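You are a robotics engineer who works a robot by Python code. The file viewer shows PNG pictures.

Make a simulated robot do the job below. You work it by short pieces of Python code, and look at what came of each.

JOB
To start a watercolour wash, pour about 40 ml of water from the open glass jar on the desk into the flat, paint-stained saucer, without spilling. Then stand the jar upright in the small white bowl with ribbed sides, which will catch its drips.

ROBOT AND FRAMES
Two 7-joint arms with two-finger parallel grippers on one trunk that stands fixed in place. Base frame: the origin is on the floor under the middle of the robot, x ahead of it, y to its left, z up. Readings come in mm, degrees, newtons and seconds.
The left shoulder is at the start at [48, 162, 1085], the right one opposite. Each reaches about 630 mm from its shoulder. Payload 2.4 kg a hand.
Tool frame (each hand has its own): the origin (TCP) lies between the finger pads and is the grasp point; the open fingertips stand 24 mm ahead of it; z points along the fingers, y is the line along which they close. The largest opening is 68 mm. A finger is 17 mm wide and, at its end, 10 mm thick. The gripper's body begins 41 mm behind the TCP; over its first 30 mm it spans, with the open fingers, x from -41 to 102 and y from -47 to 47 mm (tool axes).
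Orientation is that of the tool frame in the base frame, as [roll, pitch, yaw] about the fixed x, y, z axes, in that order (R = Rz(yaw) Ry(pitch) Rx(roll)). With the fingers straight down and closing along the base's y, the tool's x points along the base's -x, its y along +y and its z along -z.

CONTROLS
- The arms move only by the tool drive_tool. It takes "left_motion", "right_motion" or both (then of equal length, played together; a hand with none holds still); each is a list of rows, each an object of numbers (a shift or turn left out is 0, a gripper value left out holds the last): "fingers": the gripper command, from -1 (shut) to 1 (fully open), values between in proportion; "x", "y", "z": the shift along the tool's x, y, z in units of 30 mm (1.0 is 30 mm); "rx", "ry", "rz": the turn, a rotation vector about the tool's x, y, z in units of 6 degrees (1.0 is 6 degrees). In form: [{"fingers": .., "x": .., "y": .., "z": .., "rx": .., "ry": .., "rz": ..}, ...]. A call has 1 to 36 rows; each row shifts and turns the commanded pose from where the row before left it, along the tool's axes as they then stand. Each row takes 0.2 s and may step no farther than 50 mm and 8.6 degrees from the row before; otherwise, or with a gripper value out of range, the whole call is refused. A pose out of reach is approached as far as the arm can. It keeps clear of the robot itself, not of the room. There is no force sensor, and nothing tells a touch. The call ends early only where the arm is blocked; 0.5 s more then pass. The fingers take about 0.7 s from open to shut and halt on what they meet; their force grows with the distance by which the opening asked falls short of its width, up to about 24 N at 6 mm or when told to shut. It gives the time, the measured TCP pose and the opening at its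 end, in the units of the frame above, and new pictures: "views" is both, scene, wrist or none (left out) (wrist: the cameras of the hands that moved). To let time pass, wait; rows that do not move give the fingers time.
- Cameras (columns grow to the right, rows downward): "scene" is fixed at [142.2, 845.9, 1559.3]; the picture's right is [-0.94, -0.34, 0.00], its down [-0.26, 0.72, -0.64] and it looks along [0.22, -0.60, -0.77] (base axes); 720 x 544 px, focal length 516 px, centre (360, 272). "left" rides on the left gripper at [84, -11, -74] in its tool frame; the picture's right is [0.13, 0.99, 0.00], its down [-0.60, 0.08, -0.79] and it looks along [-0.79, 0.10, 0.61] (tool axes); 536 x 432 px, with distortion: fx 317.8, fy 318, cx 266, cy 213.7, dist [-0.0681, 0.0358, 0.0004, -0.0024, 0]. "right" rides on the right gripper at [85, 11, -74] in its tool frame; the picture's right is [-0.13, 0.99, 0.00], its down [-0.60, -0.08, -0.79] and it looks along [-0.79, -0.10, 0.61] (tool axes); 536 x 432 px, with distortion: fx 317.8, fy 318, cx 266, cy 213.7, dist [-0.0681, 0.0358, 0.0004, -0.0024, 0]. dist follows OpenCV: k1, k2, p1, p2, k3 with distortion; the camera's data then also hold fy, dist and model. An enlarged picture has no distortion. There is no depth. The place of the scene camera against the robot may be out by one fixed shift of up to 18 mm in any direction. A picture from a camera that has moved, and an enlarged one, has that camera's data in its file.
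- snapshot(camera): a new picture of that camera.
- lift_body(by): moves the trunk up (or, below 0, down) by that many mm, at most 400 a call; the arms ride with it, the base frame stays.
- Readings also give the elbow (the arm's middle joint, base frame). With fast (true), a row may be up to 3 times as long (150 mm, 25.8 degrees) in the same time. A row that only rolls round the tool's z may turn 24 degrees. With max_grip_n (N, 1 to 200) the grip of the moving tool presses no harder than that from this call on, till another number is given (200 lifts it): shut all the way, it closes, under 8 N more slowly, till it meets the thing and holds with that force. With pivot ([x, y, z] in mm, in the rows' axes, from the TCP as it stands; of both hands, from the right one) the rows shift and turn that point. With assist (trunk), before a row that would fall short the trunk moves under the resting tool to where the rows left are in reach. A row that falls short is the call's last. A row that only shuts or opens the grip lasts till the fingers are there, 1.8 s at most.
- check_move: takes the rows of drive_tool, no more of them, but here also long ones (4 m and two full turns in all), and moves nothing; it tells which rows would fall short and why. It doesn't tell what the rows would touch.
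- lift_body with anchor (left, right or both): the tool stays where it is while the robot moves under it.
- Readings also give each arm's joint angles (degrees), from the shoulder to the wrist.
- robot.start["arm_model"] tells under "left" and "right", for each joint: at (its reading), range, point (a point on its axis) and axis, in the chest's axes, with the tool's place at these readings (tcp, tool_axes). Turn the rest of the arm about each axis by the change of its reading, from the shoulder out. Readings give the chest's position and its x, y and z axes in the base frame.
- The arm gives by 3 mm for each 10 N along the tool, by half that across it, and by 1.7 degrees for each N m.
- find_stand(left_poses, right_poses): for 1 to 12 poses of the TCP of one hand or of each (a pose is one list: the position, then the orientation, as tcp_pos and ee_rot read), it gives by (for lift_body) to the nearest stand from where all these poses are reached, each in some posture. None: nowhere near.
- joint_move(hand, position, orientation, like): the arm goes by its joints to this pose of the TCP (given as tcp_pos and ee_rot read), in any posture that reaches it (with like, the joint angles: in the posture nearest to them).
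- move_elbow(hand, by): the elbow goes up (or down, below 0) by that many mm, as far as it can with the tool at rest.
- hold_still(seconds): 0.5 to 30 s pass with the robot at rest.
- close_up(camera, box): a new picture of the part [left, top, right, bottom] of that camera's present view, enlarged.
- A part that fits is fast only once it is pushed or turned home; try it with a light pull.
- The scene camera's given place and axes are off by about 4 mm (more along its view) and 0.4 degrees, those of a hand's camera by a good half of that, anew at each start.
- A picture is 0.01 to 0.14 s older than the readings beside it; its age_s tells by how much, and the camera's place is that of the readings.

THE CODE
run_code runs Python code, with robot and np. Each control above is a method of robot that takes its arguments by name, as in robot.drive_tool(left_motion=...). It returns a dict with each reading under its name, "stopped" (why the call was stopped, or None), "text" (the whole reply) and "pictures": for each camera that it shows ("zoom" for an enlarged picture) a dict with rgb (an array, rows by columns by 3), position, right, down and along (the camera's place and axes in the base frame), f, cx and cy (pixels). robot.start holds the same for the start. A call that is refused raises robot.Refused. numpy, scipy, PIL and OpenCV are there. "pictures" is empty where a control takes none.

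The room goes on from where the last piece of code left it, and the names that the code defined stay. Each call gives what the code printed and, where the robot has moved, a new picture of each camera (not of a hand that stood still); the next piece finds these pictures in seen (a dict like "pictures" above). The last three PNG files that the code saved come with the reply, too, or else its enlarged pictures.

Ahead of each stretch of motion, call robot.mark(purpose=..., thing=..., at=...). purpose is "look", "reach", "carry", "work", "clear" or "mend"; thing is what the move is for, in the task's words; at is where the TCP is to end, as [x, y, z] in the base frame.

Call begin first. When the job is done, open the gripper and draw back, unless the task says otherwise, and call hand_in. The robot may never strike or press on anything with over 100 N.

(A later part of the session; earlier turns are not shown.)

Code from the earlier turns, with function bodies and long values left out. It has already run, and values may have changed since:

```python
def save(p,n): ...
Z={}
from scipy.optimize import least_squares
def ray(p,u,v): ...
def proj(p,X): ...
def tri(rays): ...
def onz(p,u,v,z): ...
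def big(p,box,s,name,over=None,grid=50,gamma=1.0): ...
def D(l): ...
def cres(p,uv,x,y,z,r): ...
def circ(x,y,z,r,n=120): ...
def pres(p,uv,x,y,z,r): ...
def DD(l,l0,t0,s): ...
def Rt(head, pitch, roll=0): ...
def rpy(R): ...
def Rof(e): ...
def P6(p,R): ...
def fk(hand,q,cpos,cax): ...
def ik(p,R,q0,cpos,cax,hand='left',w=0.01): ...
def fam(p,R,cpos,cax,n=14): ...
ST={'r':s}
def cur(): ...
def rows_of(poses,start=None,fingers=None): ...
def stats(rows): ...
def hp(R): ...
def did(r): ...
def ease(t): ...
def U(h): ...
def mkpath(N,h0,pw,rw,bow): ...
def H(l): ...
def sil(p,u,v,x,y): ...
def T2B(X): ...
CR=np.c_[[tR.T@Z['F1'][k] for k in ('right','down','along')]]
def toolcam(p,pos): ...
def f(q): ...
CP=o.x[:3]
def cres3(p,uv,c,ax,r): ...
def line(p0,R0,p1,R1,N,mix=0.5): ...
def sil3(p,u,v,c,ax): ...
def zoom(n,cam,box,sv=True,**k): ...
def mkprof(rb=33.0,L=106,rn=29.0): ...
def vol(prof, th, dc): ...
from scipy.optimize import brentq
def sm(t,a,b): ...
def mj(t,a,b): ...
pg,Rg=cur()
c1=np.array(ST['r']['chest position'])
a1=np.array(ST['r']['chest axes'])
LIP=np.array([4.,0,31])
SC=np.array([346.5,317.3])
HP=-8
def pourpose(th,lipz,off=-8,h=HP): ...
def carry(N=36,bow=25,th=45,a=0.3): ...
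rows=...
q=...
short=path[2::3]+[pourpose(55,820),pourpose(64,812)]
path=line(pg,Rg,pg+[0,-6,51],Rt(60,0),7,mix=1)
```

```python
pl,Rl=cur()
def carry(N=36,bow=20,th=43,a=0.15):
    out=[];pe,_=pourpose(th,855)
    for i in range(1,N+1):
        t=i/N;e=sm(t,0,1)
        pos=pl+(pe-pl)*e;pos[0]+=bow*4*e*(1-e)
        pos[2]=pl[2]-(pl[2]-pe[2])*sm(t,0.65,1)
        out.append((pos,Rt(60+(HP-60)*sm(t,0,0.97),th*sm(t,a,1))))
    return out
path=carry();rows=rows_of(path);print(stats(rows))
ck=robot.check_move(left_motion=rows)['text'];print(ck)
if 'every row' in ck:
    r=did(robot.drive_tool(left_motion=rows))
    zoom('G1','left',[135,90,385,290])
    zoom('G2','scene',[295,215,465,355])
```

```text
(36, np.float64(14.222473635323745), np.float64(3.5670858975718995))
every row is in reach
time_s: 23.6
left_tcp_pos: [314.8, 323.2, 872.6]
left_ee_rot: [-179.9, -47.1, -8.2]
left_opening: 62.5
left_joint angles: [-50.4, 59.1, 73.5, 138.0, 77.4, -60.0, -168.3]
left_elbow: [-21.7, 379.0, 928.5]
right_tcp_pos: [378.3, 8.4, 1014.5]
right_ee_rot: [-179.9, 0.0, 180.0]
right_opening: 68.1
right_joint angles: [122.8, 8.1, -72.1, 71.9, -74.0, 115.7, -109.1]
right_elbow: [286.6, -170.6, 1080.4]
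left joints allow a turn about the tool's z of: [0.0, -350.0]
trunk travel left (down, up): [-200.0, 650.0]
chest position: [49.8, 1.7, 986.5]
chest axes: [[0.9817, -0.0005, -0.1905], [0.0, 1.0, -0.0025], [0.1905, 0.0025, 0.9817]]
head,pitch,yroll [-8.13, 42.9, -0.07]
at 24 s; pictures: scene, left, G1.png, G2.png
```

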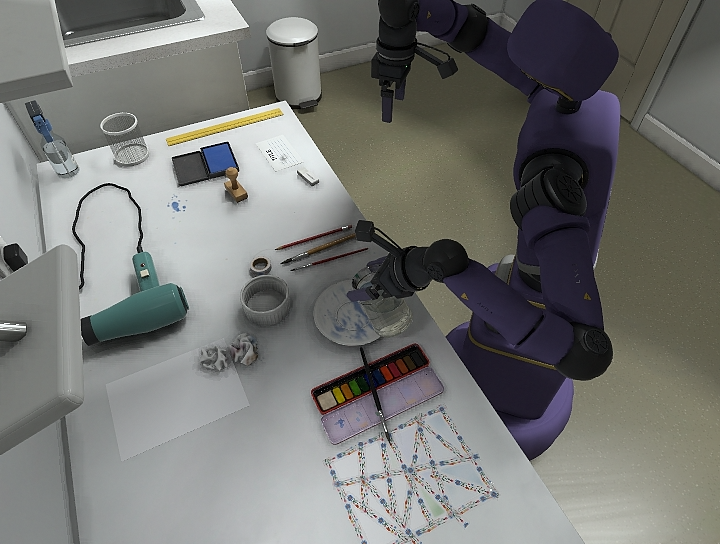

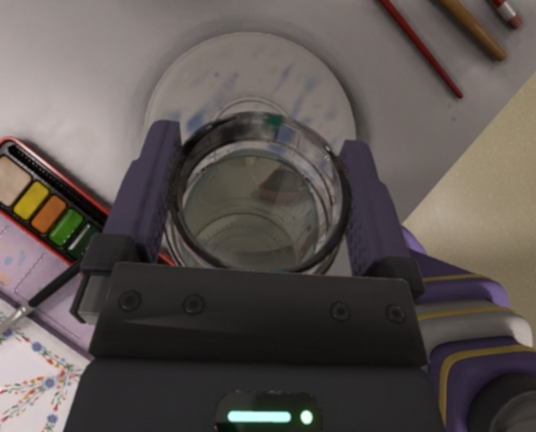

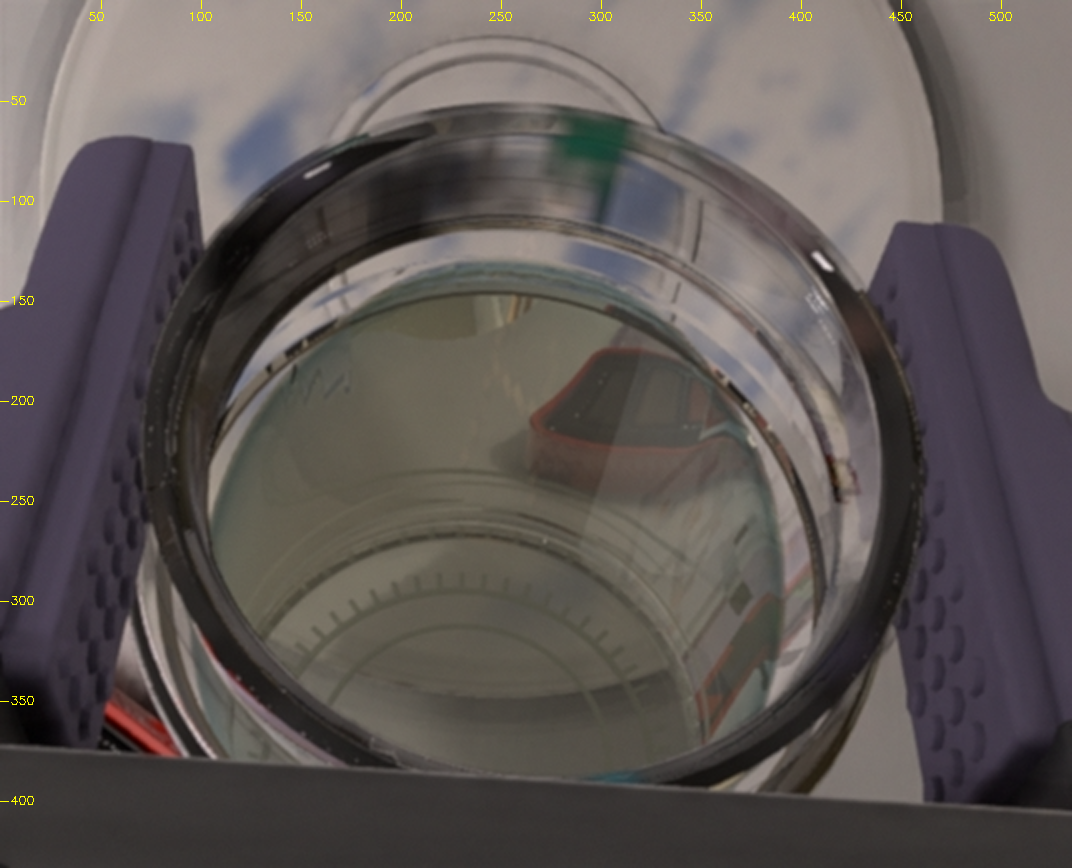

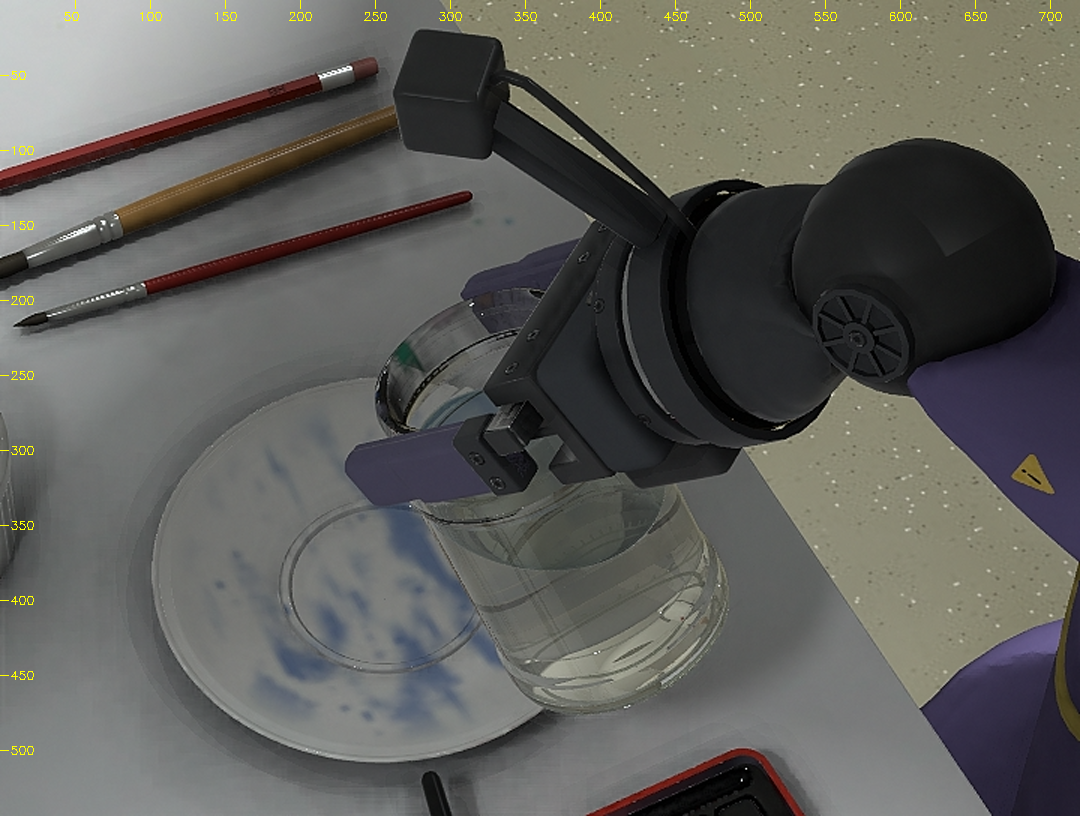

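```python
np.set_printoptions(precision=2)
G1={'rimo':H([(500,103),(380,125),(280,180),(200,260),(155,360),(143,450),(165,570),(230,680),(320,750),(620,117),(740,172),(830,245),(895,345),(924,460),(905,590),(840,695),(740,770)]),
'water':H([(500,262),(420,270),(350,305),(600,280),(680,335),(750,430),(780,550),(260,410),(215,510)])}
D1={'rimo':H([(495,162),(380,178),(280,222),(195,295),(148,390),(141,460),(165,545),(620,177),(740,226),(835,295),(900,375),(932,480),(912,585),(610,770),(410,742),(310,692)])}
def axis(dy,dz=0): 
    # jar axis in tool frame; dy>0: top leans back toward the palm
    return np.array([np.cos(np.radians(dy)),np.tan(np.radians(dz)),-np.sin(np.radians(dy))])
o=least_squares(lambda q:cres3(toolcam(Z['E1'],CP),D1['rimo'],q[:3],axis(q[3]),32.1),[4,0,0,0]);print('upright',o.x,np.std(o.fun))
o=least_squares(lambda q:cres3(toolcam(Z['E1'],CP),D1['rimo'],q[:3],axis(-0.2),32.1),[4,0,0]);print('upright',o.x,np.std(o.fun))
o=least_squares(lambda q:cres3(toolcam(Z['G1'],CP),G1['rimo'],q[:3],axis(q[3]),32.1),[4,0,0,10]);print('tilted',o.x,np.std(o.fun))
zoom('G3','scene',[345,265,425,345])
zoom('G4','left',[215,100,315,180])
print(ST['r']['time_s'])
```

```text
upright [2.71 0.34 0.76 0.8 ] 1.0896590743991292
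upright [3.2  0.29 0.42] 1.4950494899535578
tilted [ 2.07  0.1   0.23 16.53] 0.9662864708945963
23.6
at 24 s; pictures: G3.png, G4.png
```

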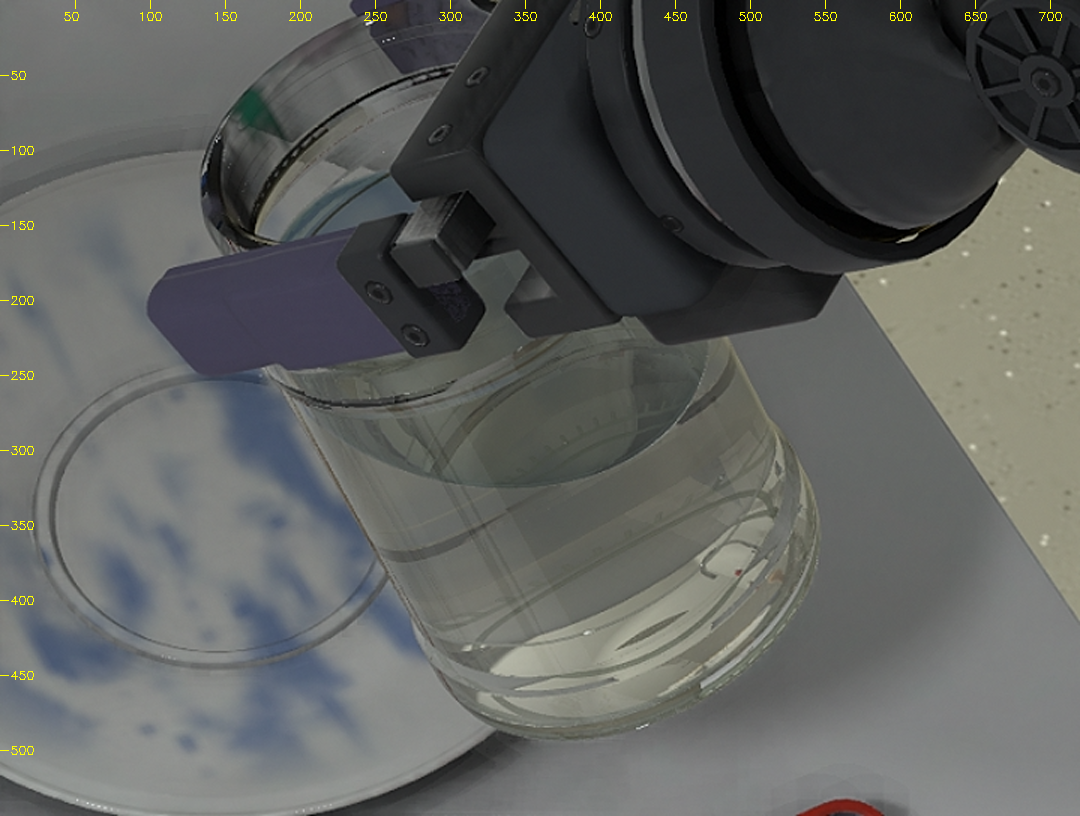

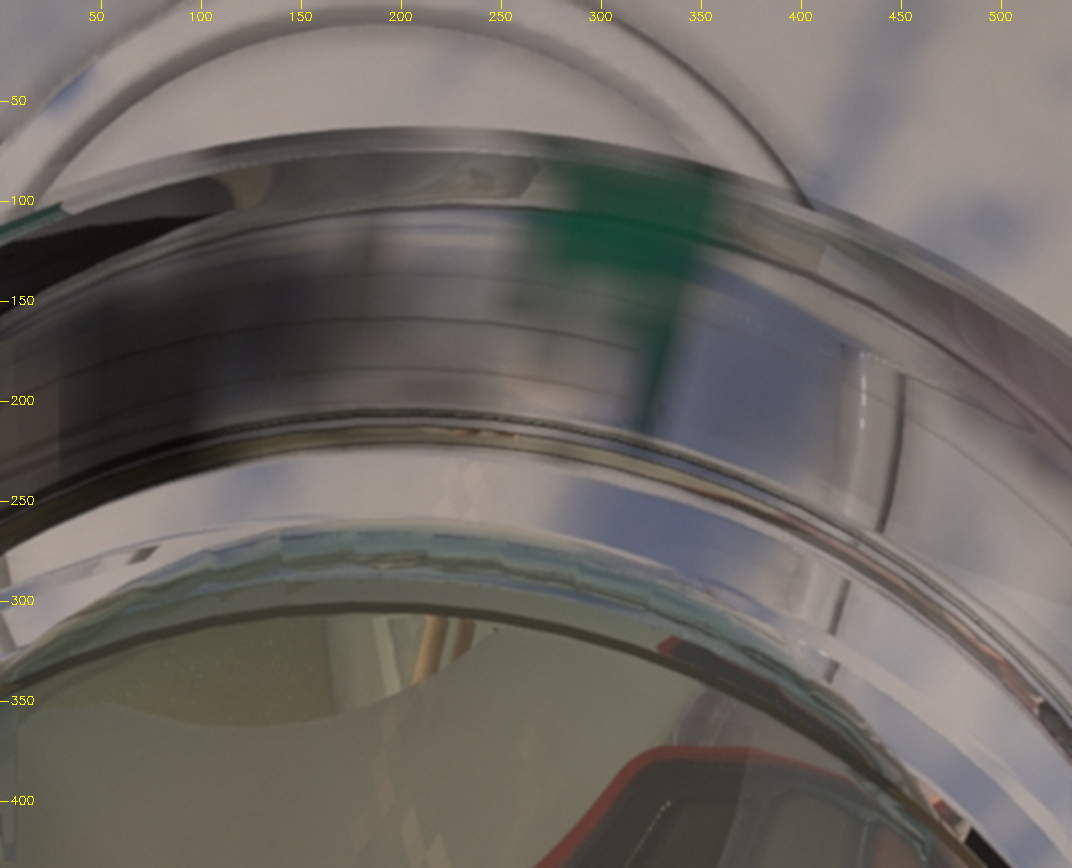

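```python
robot.mark(purpose='work',thing='pour water from the jar into the saucer',at=[316,322,872])
p_,R_=cur()
path=line(p_,R_,[316,322,872],Rt(HP,62),12,mix=1);rows=rows_of(path)
ck=robot.check_move(left_motion=rows)['text'];print(ck)
if 'every row' in ck:
    r=did(robot.drive_tool(left_motion=rows))
    zoom('H1','left',[135,90,385,290])
    zoom('H2','scene',[335,255,435,355])
```

```text
every row is in reach
time_s: 26.1
left_tcp_pos: [315.4, 320.1, 873.0]
left_ee_rot: [-179.9, -28.2, -7.9]
left_opening: 62.5
left_joint angles: [-47.2, 73.5, 73.9, 130.9, 84.4, -79.9, -162.3]
left_elbow: [35.3, 398.1, 954.5]
right_tcp_pos: [378.3, 8.3, 1014.5]
right_ee_rot: [-179.9, 0.0, 180.0]
right_opening: 68.1
right_joint angles: [122.4, 8.3, -72.2, 72.4, -74.1, 115.4, -108.9]
right_elbow: [284.4, -173.1, 1082.1]
left joints allow a turn about the tool's z of: [10.0, -330.0]
trunk travel left (down, up): [-200.0, 650.0]
chest position: [50.2, 2.8, 988.1]
chest axes: [[0.982, -0.0005, -0.1891], [0.0, 1.0, -0.0025], [0.1891, 0.0025, 0.982]]
head,pitch,yroll [-7.85, 61.8, -0.09]
at 27 s; pictures: scene, left, H1.png, H2.png
```

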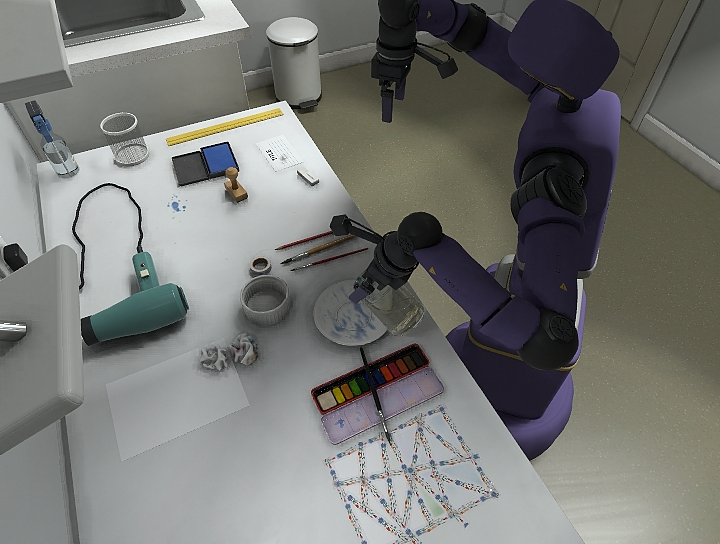

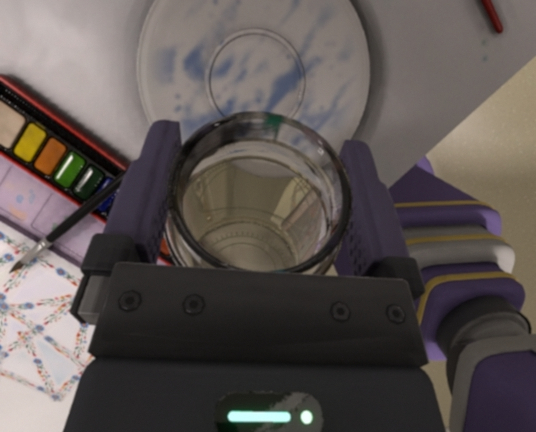

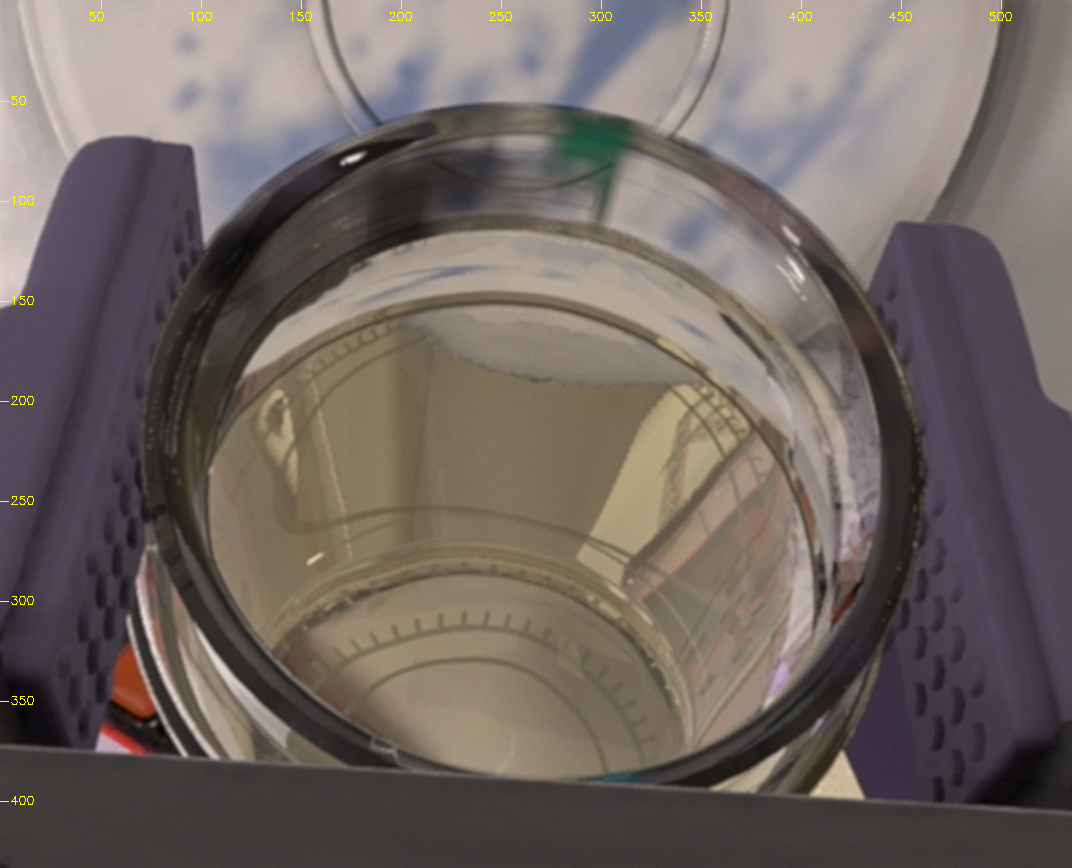

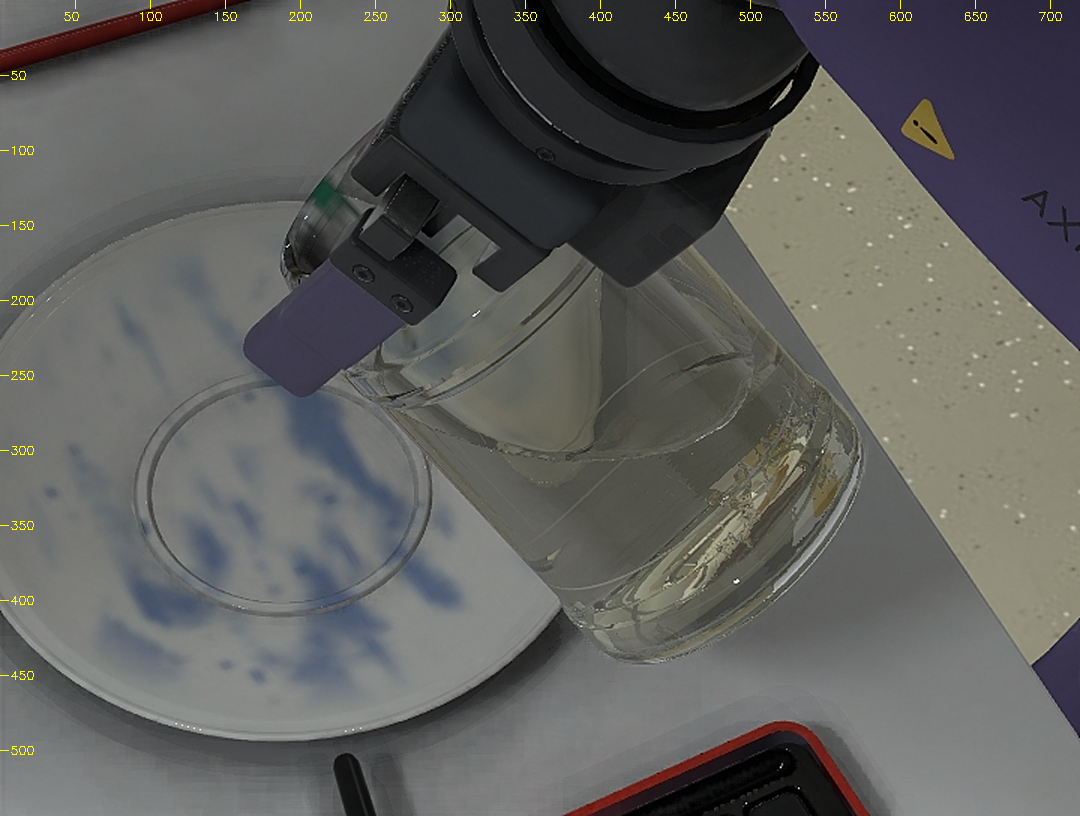

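```python
zoom('H3','scene',[355,270,435,345],gamma=0.8)
zoom('H4','left',[125,0,385,180])
zoom('H5','left',[205,100,325,195])
```

```text
at 27 s; pictures: H3.png, H4.png, H5.png
```

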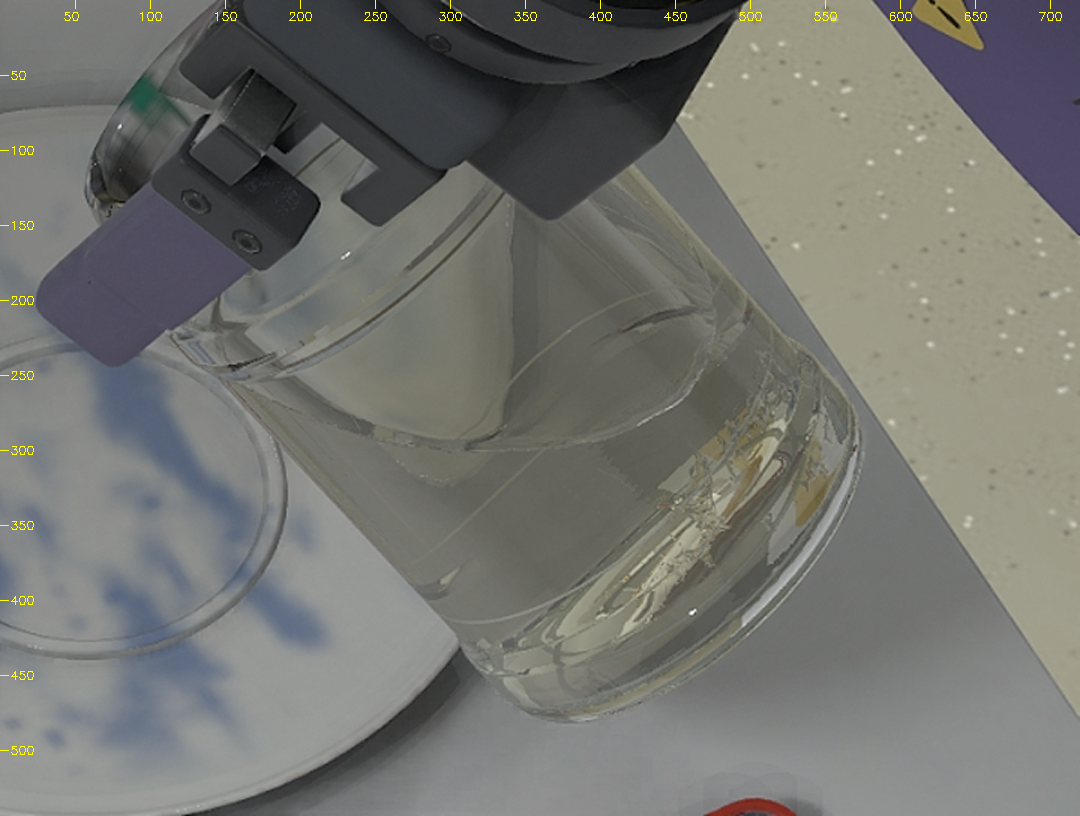

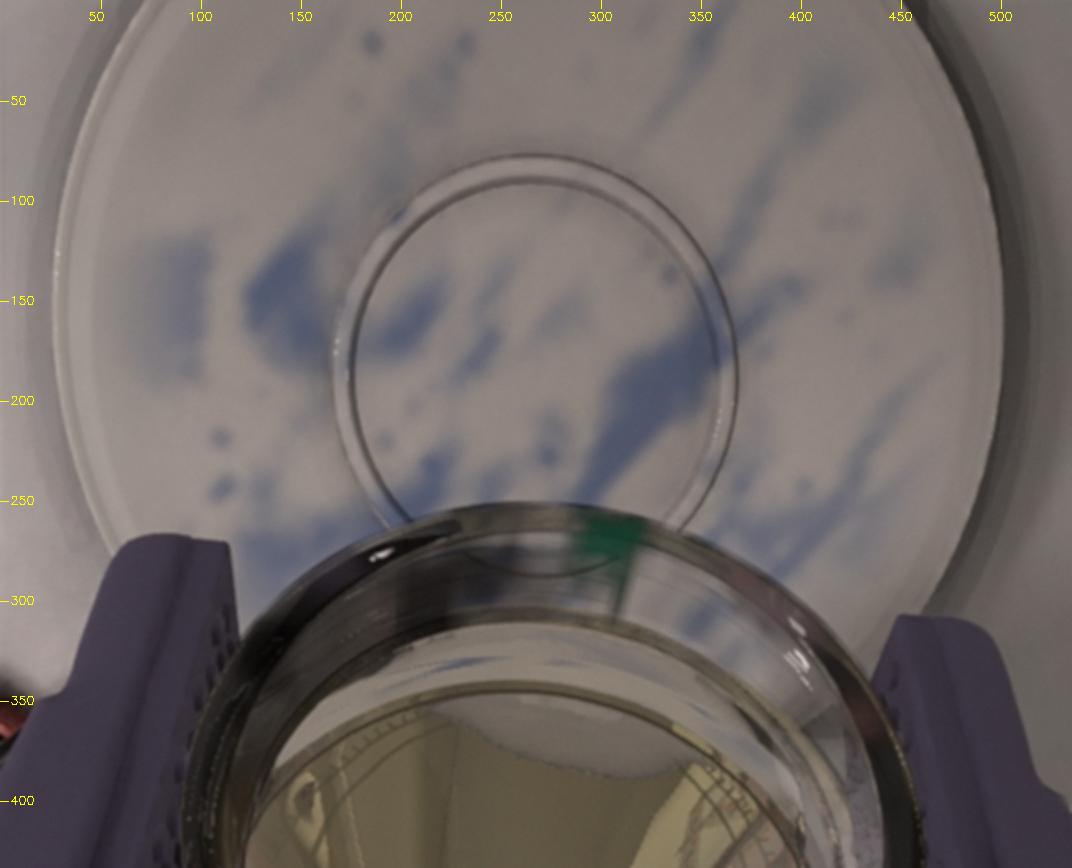

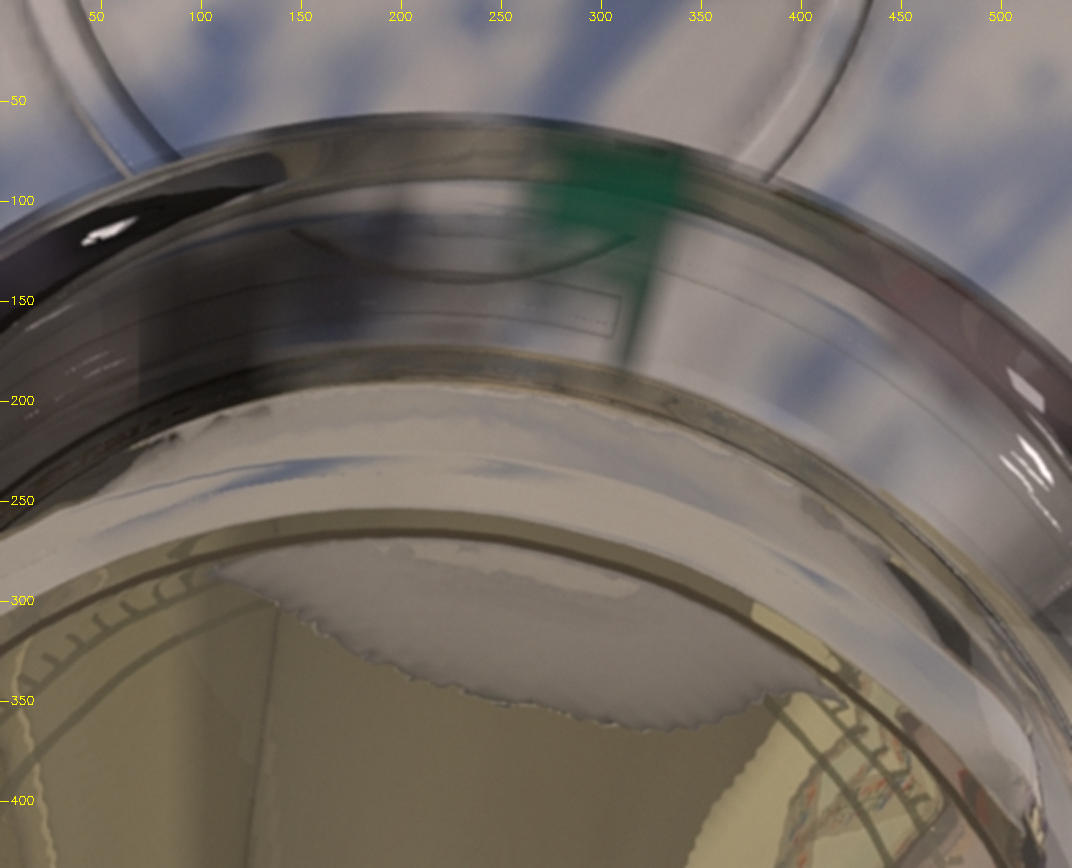

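```python
def H15(l): return [(x/1.5-.5,y/1.5-.5) for x,y in l]
def bcam(p):
    r=p['st'];t=np.array(r['left_tcp_pos']);R=Rof(r['left_ee_rot']);q=dict(p)
    q['position']=t+R@CP;q['right'],q['down'],q['along']=CR@R.T;return q
def ring3(c,ax,r,n=90):
    ax=ax/np.linalg.norm(ax);e1=np.cross(ax,[0.3,0.9,0.1]);e1/=np.linalg.norm(e1);e2=np.cross(ax,e1);a=np.linspace(0,2*np.pi,n,endpoint=False)
    return c+r*(np.outer(np.cos(a),e1)+np.outer(np.sin(a),e2))
def dring(p,uv,c,ax,r):
    P=proj(p,ring3(c,ax,r,1500));return np.array([np.min(np.linalg.norm(P-np.array(w),axis=1)) for w in uv])
p3=Z['H3'];t_,R_=cur();RC=np.array([2.07,0.1,0.23])
side=H15([(330,492),(400,571),(450,628),(640,170),(700,240),(770,325)])
rim=H15([(85,190),(100,140),(140,85),(185,35)])
base=H15([(570,722),(640,705),(740,640),(810,565),(850,490)])
def jar(q):
    ax=R_@axis(q[0]);c=t_+R_@RC+q[1]*p3['right']+q[2]*p3['down'];return c,ax
def f(q):
    c,ax=jar(q)
    return np.r_[[(abs(sil3(p3,*w,c,ax)[0])-q[3])*3.5 for w in side],dring(p3,rim,c,ax,32.1),dring(p3,base,c-ax*q[4],ax,34.5)]
o=least_squares(f,[16,0,0,36,110],diff_step=None,x_scale=1);print(o.x,o.fun)
c,ax=jar(o.x);th=np.degrees(np.arccos(ax[2]));print('tilt',th)
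def wline(c,ax,dc,r=33):
    P=ring3(c,ax,r,200);zc=(c-ax*dc)[2];return P+np.outer((zc-P[:,2])/ax[2],ax)
ov=[(proj(p3,ring3(c-ax*d,ax,r)),(255,0,0)) for d,r in [(0,32.1),(22,37.2),(31,37.2),(o.x[4],34.5),(o.x[4]-5,37.3),(o.x[4]-14,37.3)]]
ov+=[(proj(p3,wline(c,ax,45.7,33)),(0,255,0)),(proj(p3,wline(c,ax,45.7,35.9)),(0,0,255))]
big(p3,[0,0,720,544],1.5,'o1.png',over=ov,gamma=0.8)
S4={'ro':H([(130,0),(75,140),(53,290),(65,420),(105,545),(920,0),(975,130),(1003,300),(990,470),(940,595)]),
'ring':H([(530,153),(440,177),(365,255),(332,370),(350,470),(640,185),(715,270),(739,380),(715,480)])}
p4=bcam(Z['H4'])
o=least_squares(lambda q:np.r_[pres(p4,S4['ro'],q[0],q[1],q[2],75),pres(p4,S4['ring'],q[0],q[1],q[3],34.7)],[346,317,757,744]);print('saucer',o.x,np.std(o.fun))
```

```text
[ 15.59  -0.96  -2.31  35.75 114.25] [-2.04 -0.51  0.83  1.81  1.04 -1.12  0.8   0.82  0.9   0.45  2.14  0.59
  0.5   0.75  0.96]
tilt 46.20548424234798
saucer [346.68 317.23 760.26 742.42] 1.6156910745721675
at 27 s; pictures: o1.png
```

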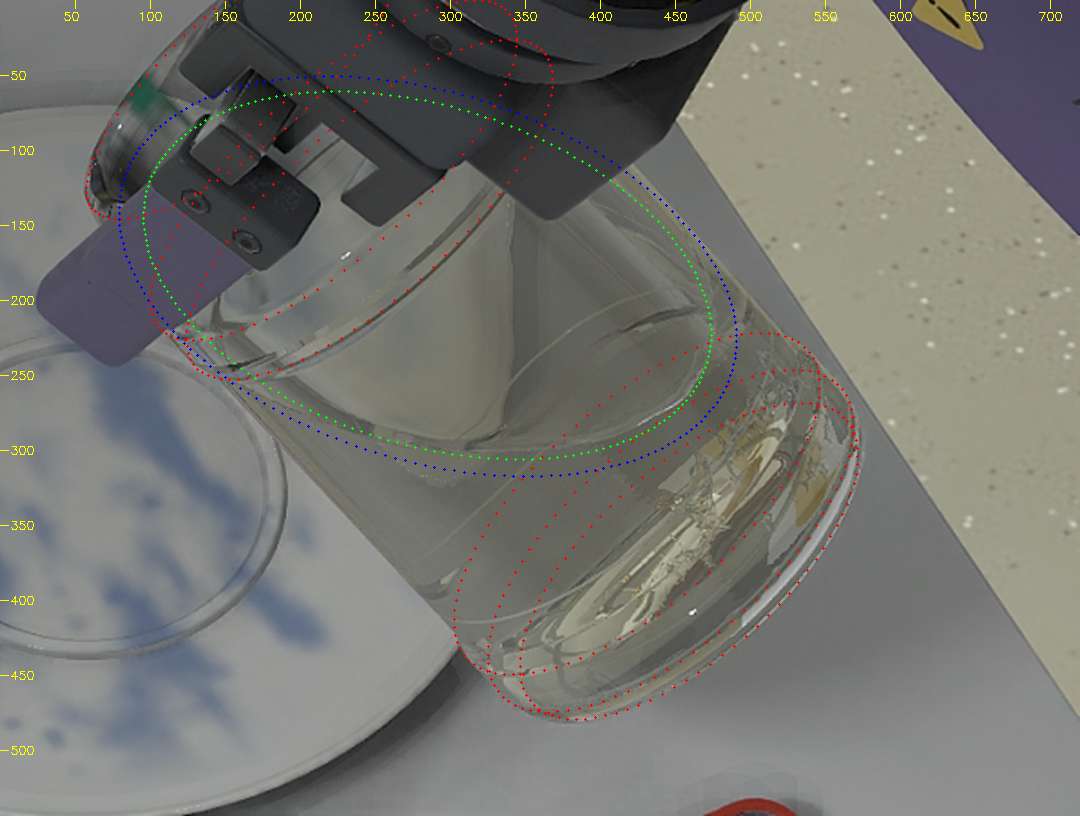

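```python
print('paintbox',onz(Z['H3'],*H15([(755,800)])[0],752),onz(Z['H3'],*H15([(700,815)])[0],752),onz(Z['H2'],*H15([(600,812)])[0],752),onz(Z['H2'],*H15([(865,812)])[0],752))
DL=15.7
LIP=RC+31*np.array([np.sin(np.radians(DL)),0,np.cos(np.radians(DL))])
def jp(th,lipz,off=-8): return pourpose(th+DL,lipz,off)
def low(pose):
    t,R=pose;ax=R@axis(DL);c=t+R@RC
    P=np.vstack([ring3(c-ax*d,ax,r,180) for d,r in [(114,34.5),(111,37),(105,37.3),(100,37.3)]+[(d,36) for d in range(30,100,2)]])
    rr=np.hypot(P[:,0]-SC[0],P[:,1]-SC[1])
    g=np.where(rr<77,np.interp(rr,[35,75],[745,760]),738)
    return P[np.argmin(P[:,2])],np.min(P[:,2]-g)
for th,lz in [(54,826),(57,820),(60,816),(63,812),(65,811)]: print(th,jp(th,lz)[0],low(jp(th,lz)))
p_,R_=cur()
path=line(p_,R_,*jp(54,826),11,mix=1);print([round(low(w)[1]) for w in path])
ck=robot.check_move(left_motion=rows_of(path+[jp(57,820),jp(60,816),jp(63,812),jp(66,811)]))['text'];print(ck)
if 'every row' in ck:
    robot.mark(purpose='work',thing='pour water from the jar into the saucer',at=[float(v) for v in jp(63,812)[0]])
    r=did(robot.drive_tool(left_motion=rows_of(path)))
    zoom('I1','left',[135,90,385,290])
    zoom('I2','left',[205,100,325,195])
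    zoom('I3','scene',[335,265,435,350],gamma=0.8)
```

```text
paintbox [218.05 342.74 752.  ] [225.88 348.67 752.  ] [249.56 378.41 752.  ] [194.82 358.65 752.  ]
54 [318.55 321.33 850.58] (array([253.21, 330.91, 755.9 ]), np.float64(10.23241686419999))
57 [319.85 321.15 845.6 ] (array([249.57, 330.53, 754.51]), np.float64(10.058604990244362))
60 [321.2  320.96 842.56] (array([246.36, 331.4 , 755.3 ]), np.float64(10.669881512629104))
63 [322.6  320.76 839.44] (array([243.4 , 332.23, 756.26]), np.float64(12.135975752214108))
65 [323.56 320.63 838.99] (array([241.39, 331.49, 758.66]), np.float64(13.508206958018036))
[17, 16, 17, 16, 16, 15, 13, 12, 12, 11, 10]
every row is in reach
time_s: 29.5
left_tcp_pos: [318.2, 321.3, 849.2]
left_ee_rot: [179.8, -20.0, -7.8]
left_opening: 62.5
left_joint angles: [-43.4, 78.7, 64.5, 126.4, 84.0, -82.7, -161.3]
left_elbow: [53.0, 398.0, 960.4]
right_tcp_pos: [378.4, 8.3, 1014.5]
right_ee_rot: [-179.9, 0.0, 180.0]
right_opening: 68.1
right_joint angles: [122.4, 8.4, -72.2, 72.6, -74.1, 115.4, -108.8]
right_elbow: [284.4, -173.1, 1082.1]
left joints allow a turn about the tool's z of: [10.0, -330.0]
trunk travel left (down, up): [-200.0, 650.0]
chest position: [50.3, 3.2, 986.9]
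chest axes: [[0.982, -0.0005, -0.1888], [0.0, 1.0, -0.0025], [0.1888, 0.0025, 0.982]]
head,pitch,yroll [-7.87, 70.0, 0.19]
at 30 s; pictures: scene, left, I1.png, I2.png, I3.png
```

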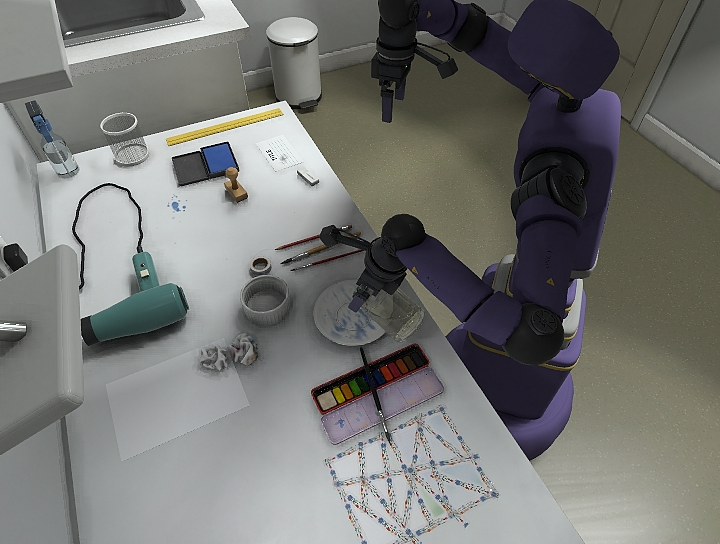

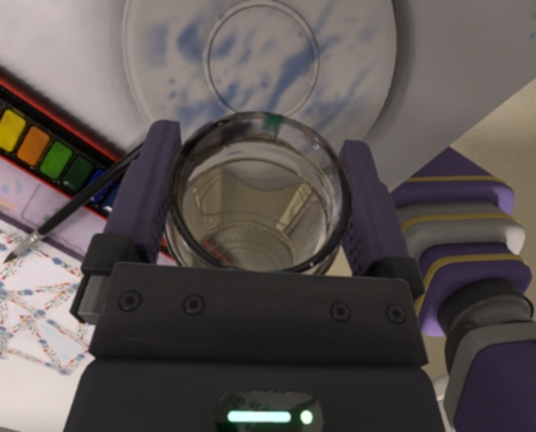

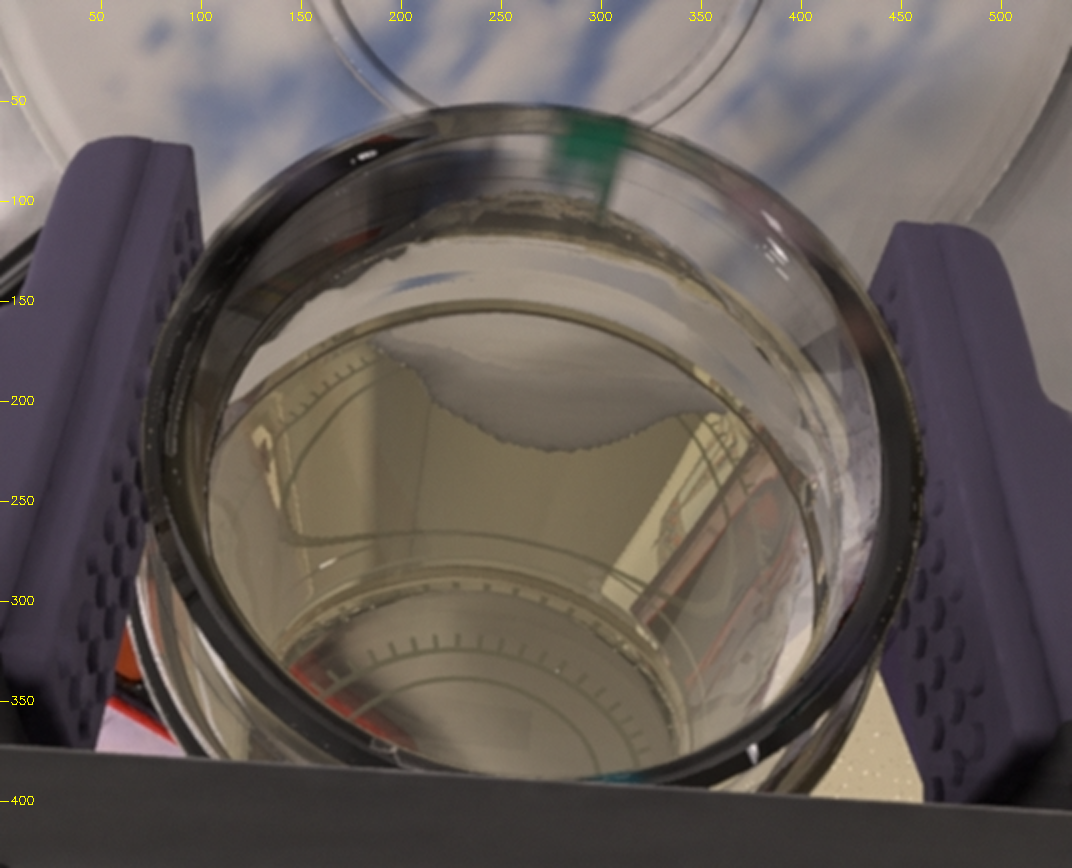

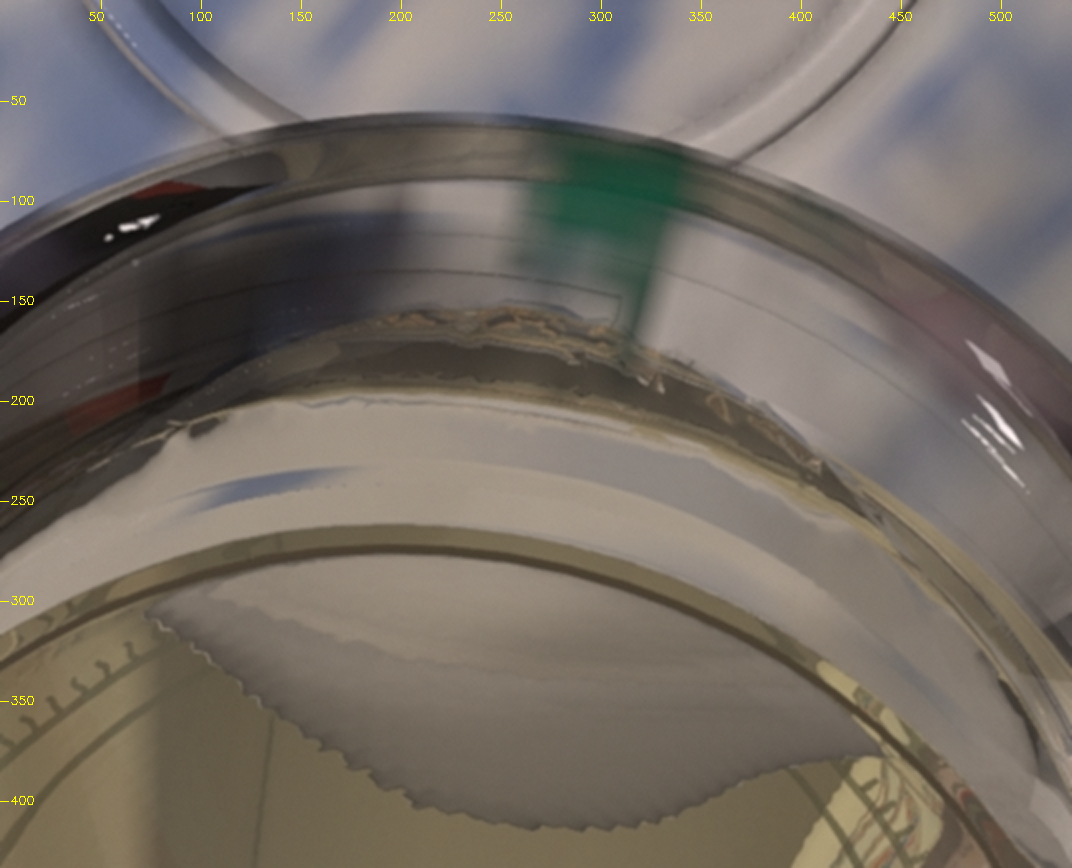

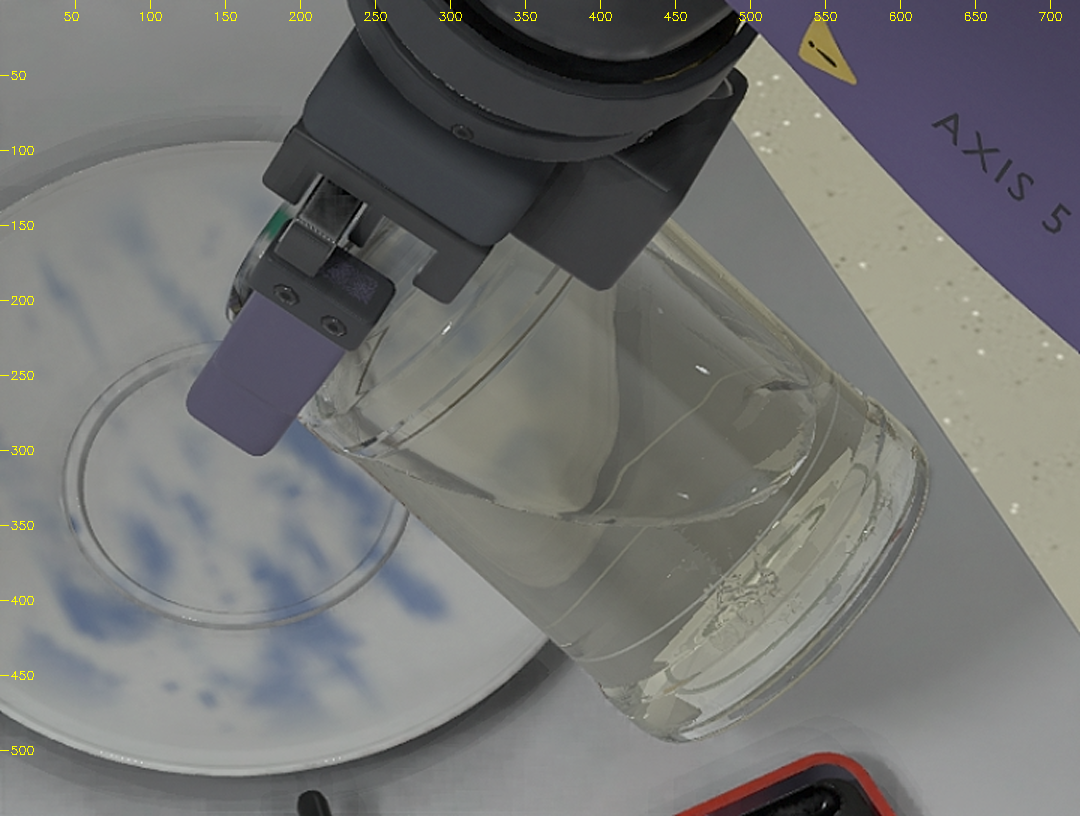

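```python
def edge_depth(p,uv,rn=29.0):
    pc=toolcam(p,CP);ax=axis(DL);out=[]
    R=Rof(p['st']['left_ee_rot']);upv=R.T@[0,0,1.]
    for u,v in uv:
        o,d=ray(pc,u,v);o2=o-RC;op=o2-ax*(o2@ax);dp=d-ax*(d@ax)
        a,b,c=dp@dp,2*op@dp,op@op-rn**2;t=(-b+np.sqrt(b*b-4*a*c))/(2*a);X=o2+t*d
        out.append((-X@ax,-(X@upv)/(ax@upv)))
    return np.array(out)
print('rim inner, neck base',edge_depth(Z['I2'],H([(460,178),(440,345)])))
print('water',edge_depth(Z['I2'],H([(500,303),(400,312),(600,322),(300,343),(700,365),(800,440)])))
def scene_overlay(p,name,dcs,sh=(-0.96,-2.31)):
    t=np.array(p['st']['left_tcp_pos']);R=Rof(p['st']['left_ee_rot']);ax=R@axis(DL);c=t+R@RC+sh[0]*p['right']+sh[1]*p['down']
    ov=[(proj(p,ring3(c-ax*d,ax,r)),(255,0,0)) for d,r in [(0,32.1),(31,37.2),(114.2,34.5)]]
    for dc,col in zip(dcs,[(0,255,0),(0,128,255),(255,255,0)]): ov.append((proj(p,wline(c,ax,dc,33)),col))
    big(p,[0,0,720,544],1.5,name,over=ov,gamma=0.8);print('tilt',np.degrees(np.arccos(ax[2])))
scene_overlay(Z['I3'],'o1.png',[45.7,57.4])
```

```text
rim inner, neck base [[-0.28 39.81]
 [11.81 51.94]]
water [[ 8.37 48.72]
 [ 9.19 48.89]
 [ 8.65 48.62]
 [10.69 48.76]
 [ 9.61 48.05]
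 [11.58 46.95]]
tilt 54.300109300021695
at 30 s; pictures: o1.png
```

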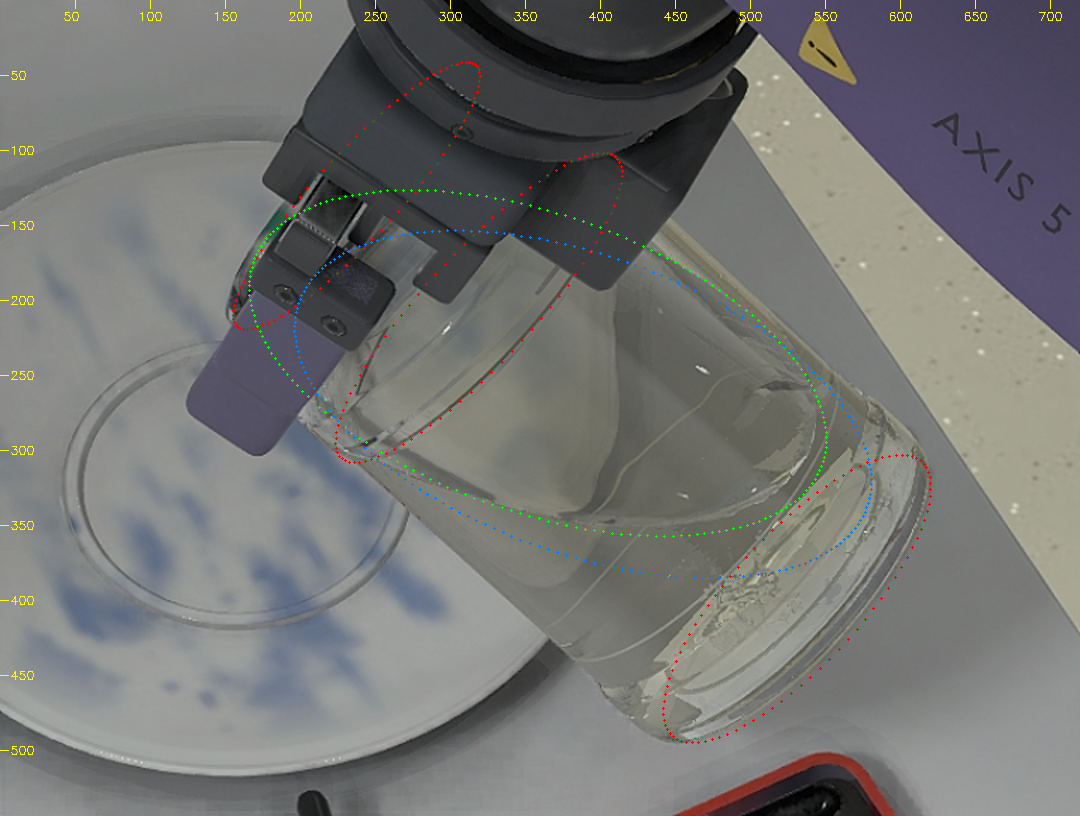

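```python
r=did(robot.hold_still(seconds=2))
zoom('I4','left',[205,100,325,195])
zoom('I5','scene',[335,265,435,350],gamma=0.8)
```

```text
time_s: 32.0
left_tcp_pos: [318.3, 321.3, 849.3]
left_ee_rot: [179.8, -20.0, -7.8]
left_opening: 62.5
left_joint angles: [-43.4, 78.7, 64.5, 126.4, 84.0, -82.7, -161.3]
left_elbow: [53.0, 398.0, 960.4]
right_tcp_pos: [378.3, 8.4, 1014.5]
right_ee_rot: [-179.9, 0.0, 180.0]
right_opening: 68.1
right_joint angles: [122.4, 8.4, -72.2, 72.6, -74.1, 115.4, -108.8]
right_elbow: [284.4, -173.1, 1082.1]
trunk travel left (down, up): [-200.0, 650.0]
chest position: [50.3, 3.2, 986.9]
chest axes: [[0.982, -0.0005, -0.1887], [0.0, 1.0, -0.0026], [0.1887, 0.0025, 0.982]]
head,pitch,yroll [-7.87, 70.0, 0.19]
at 32 s; pictures: scene, I4.png, I5.png
```

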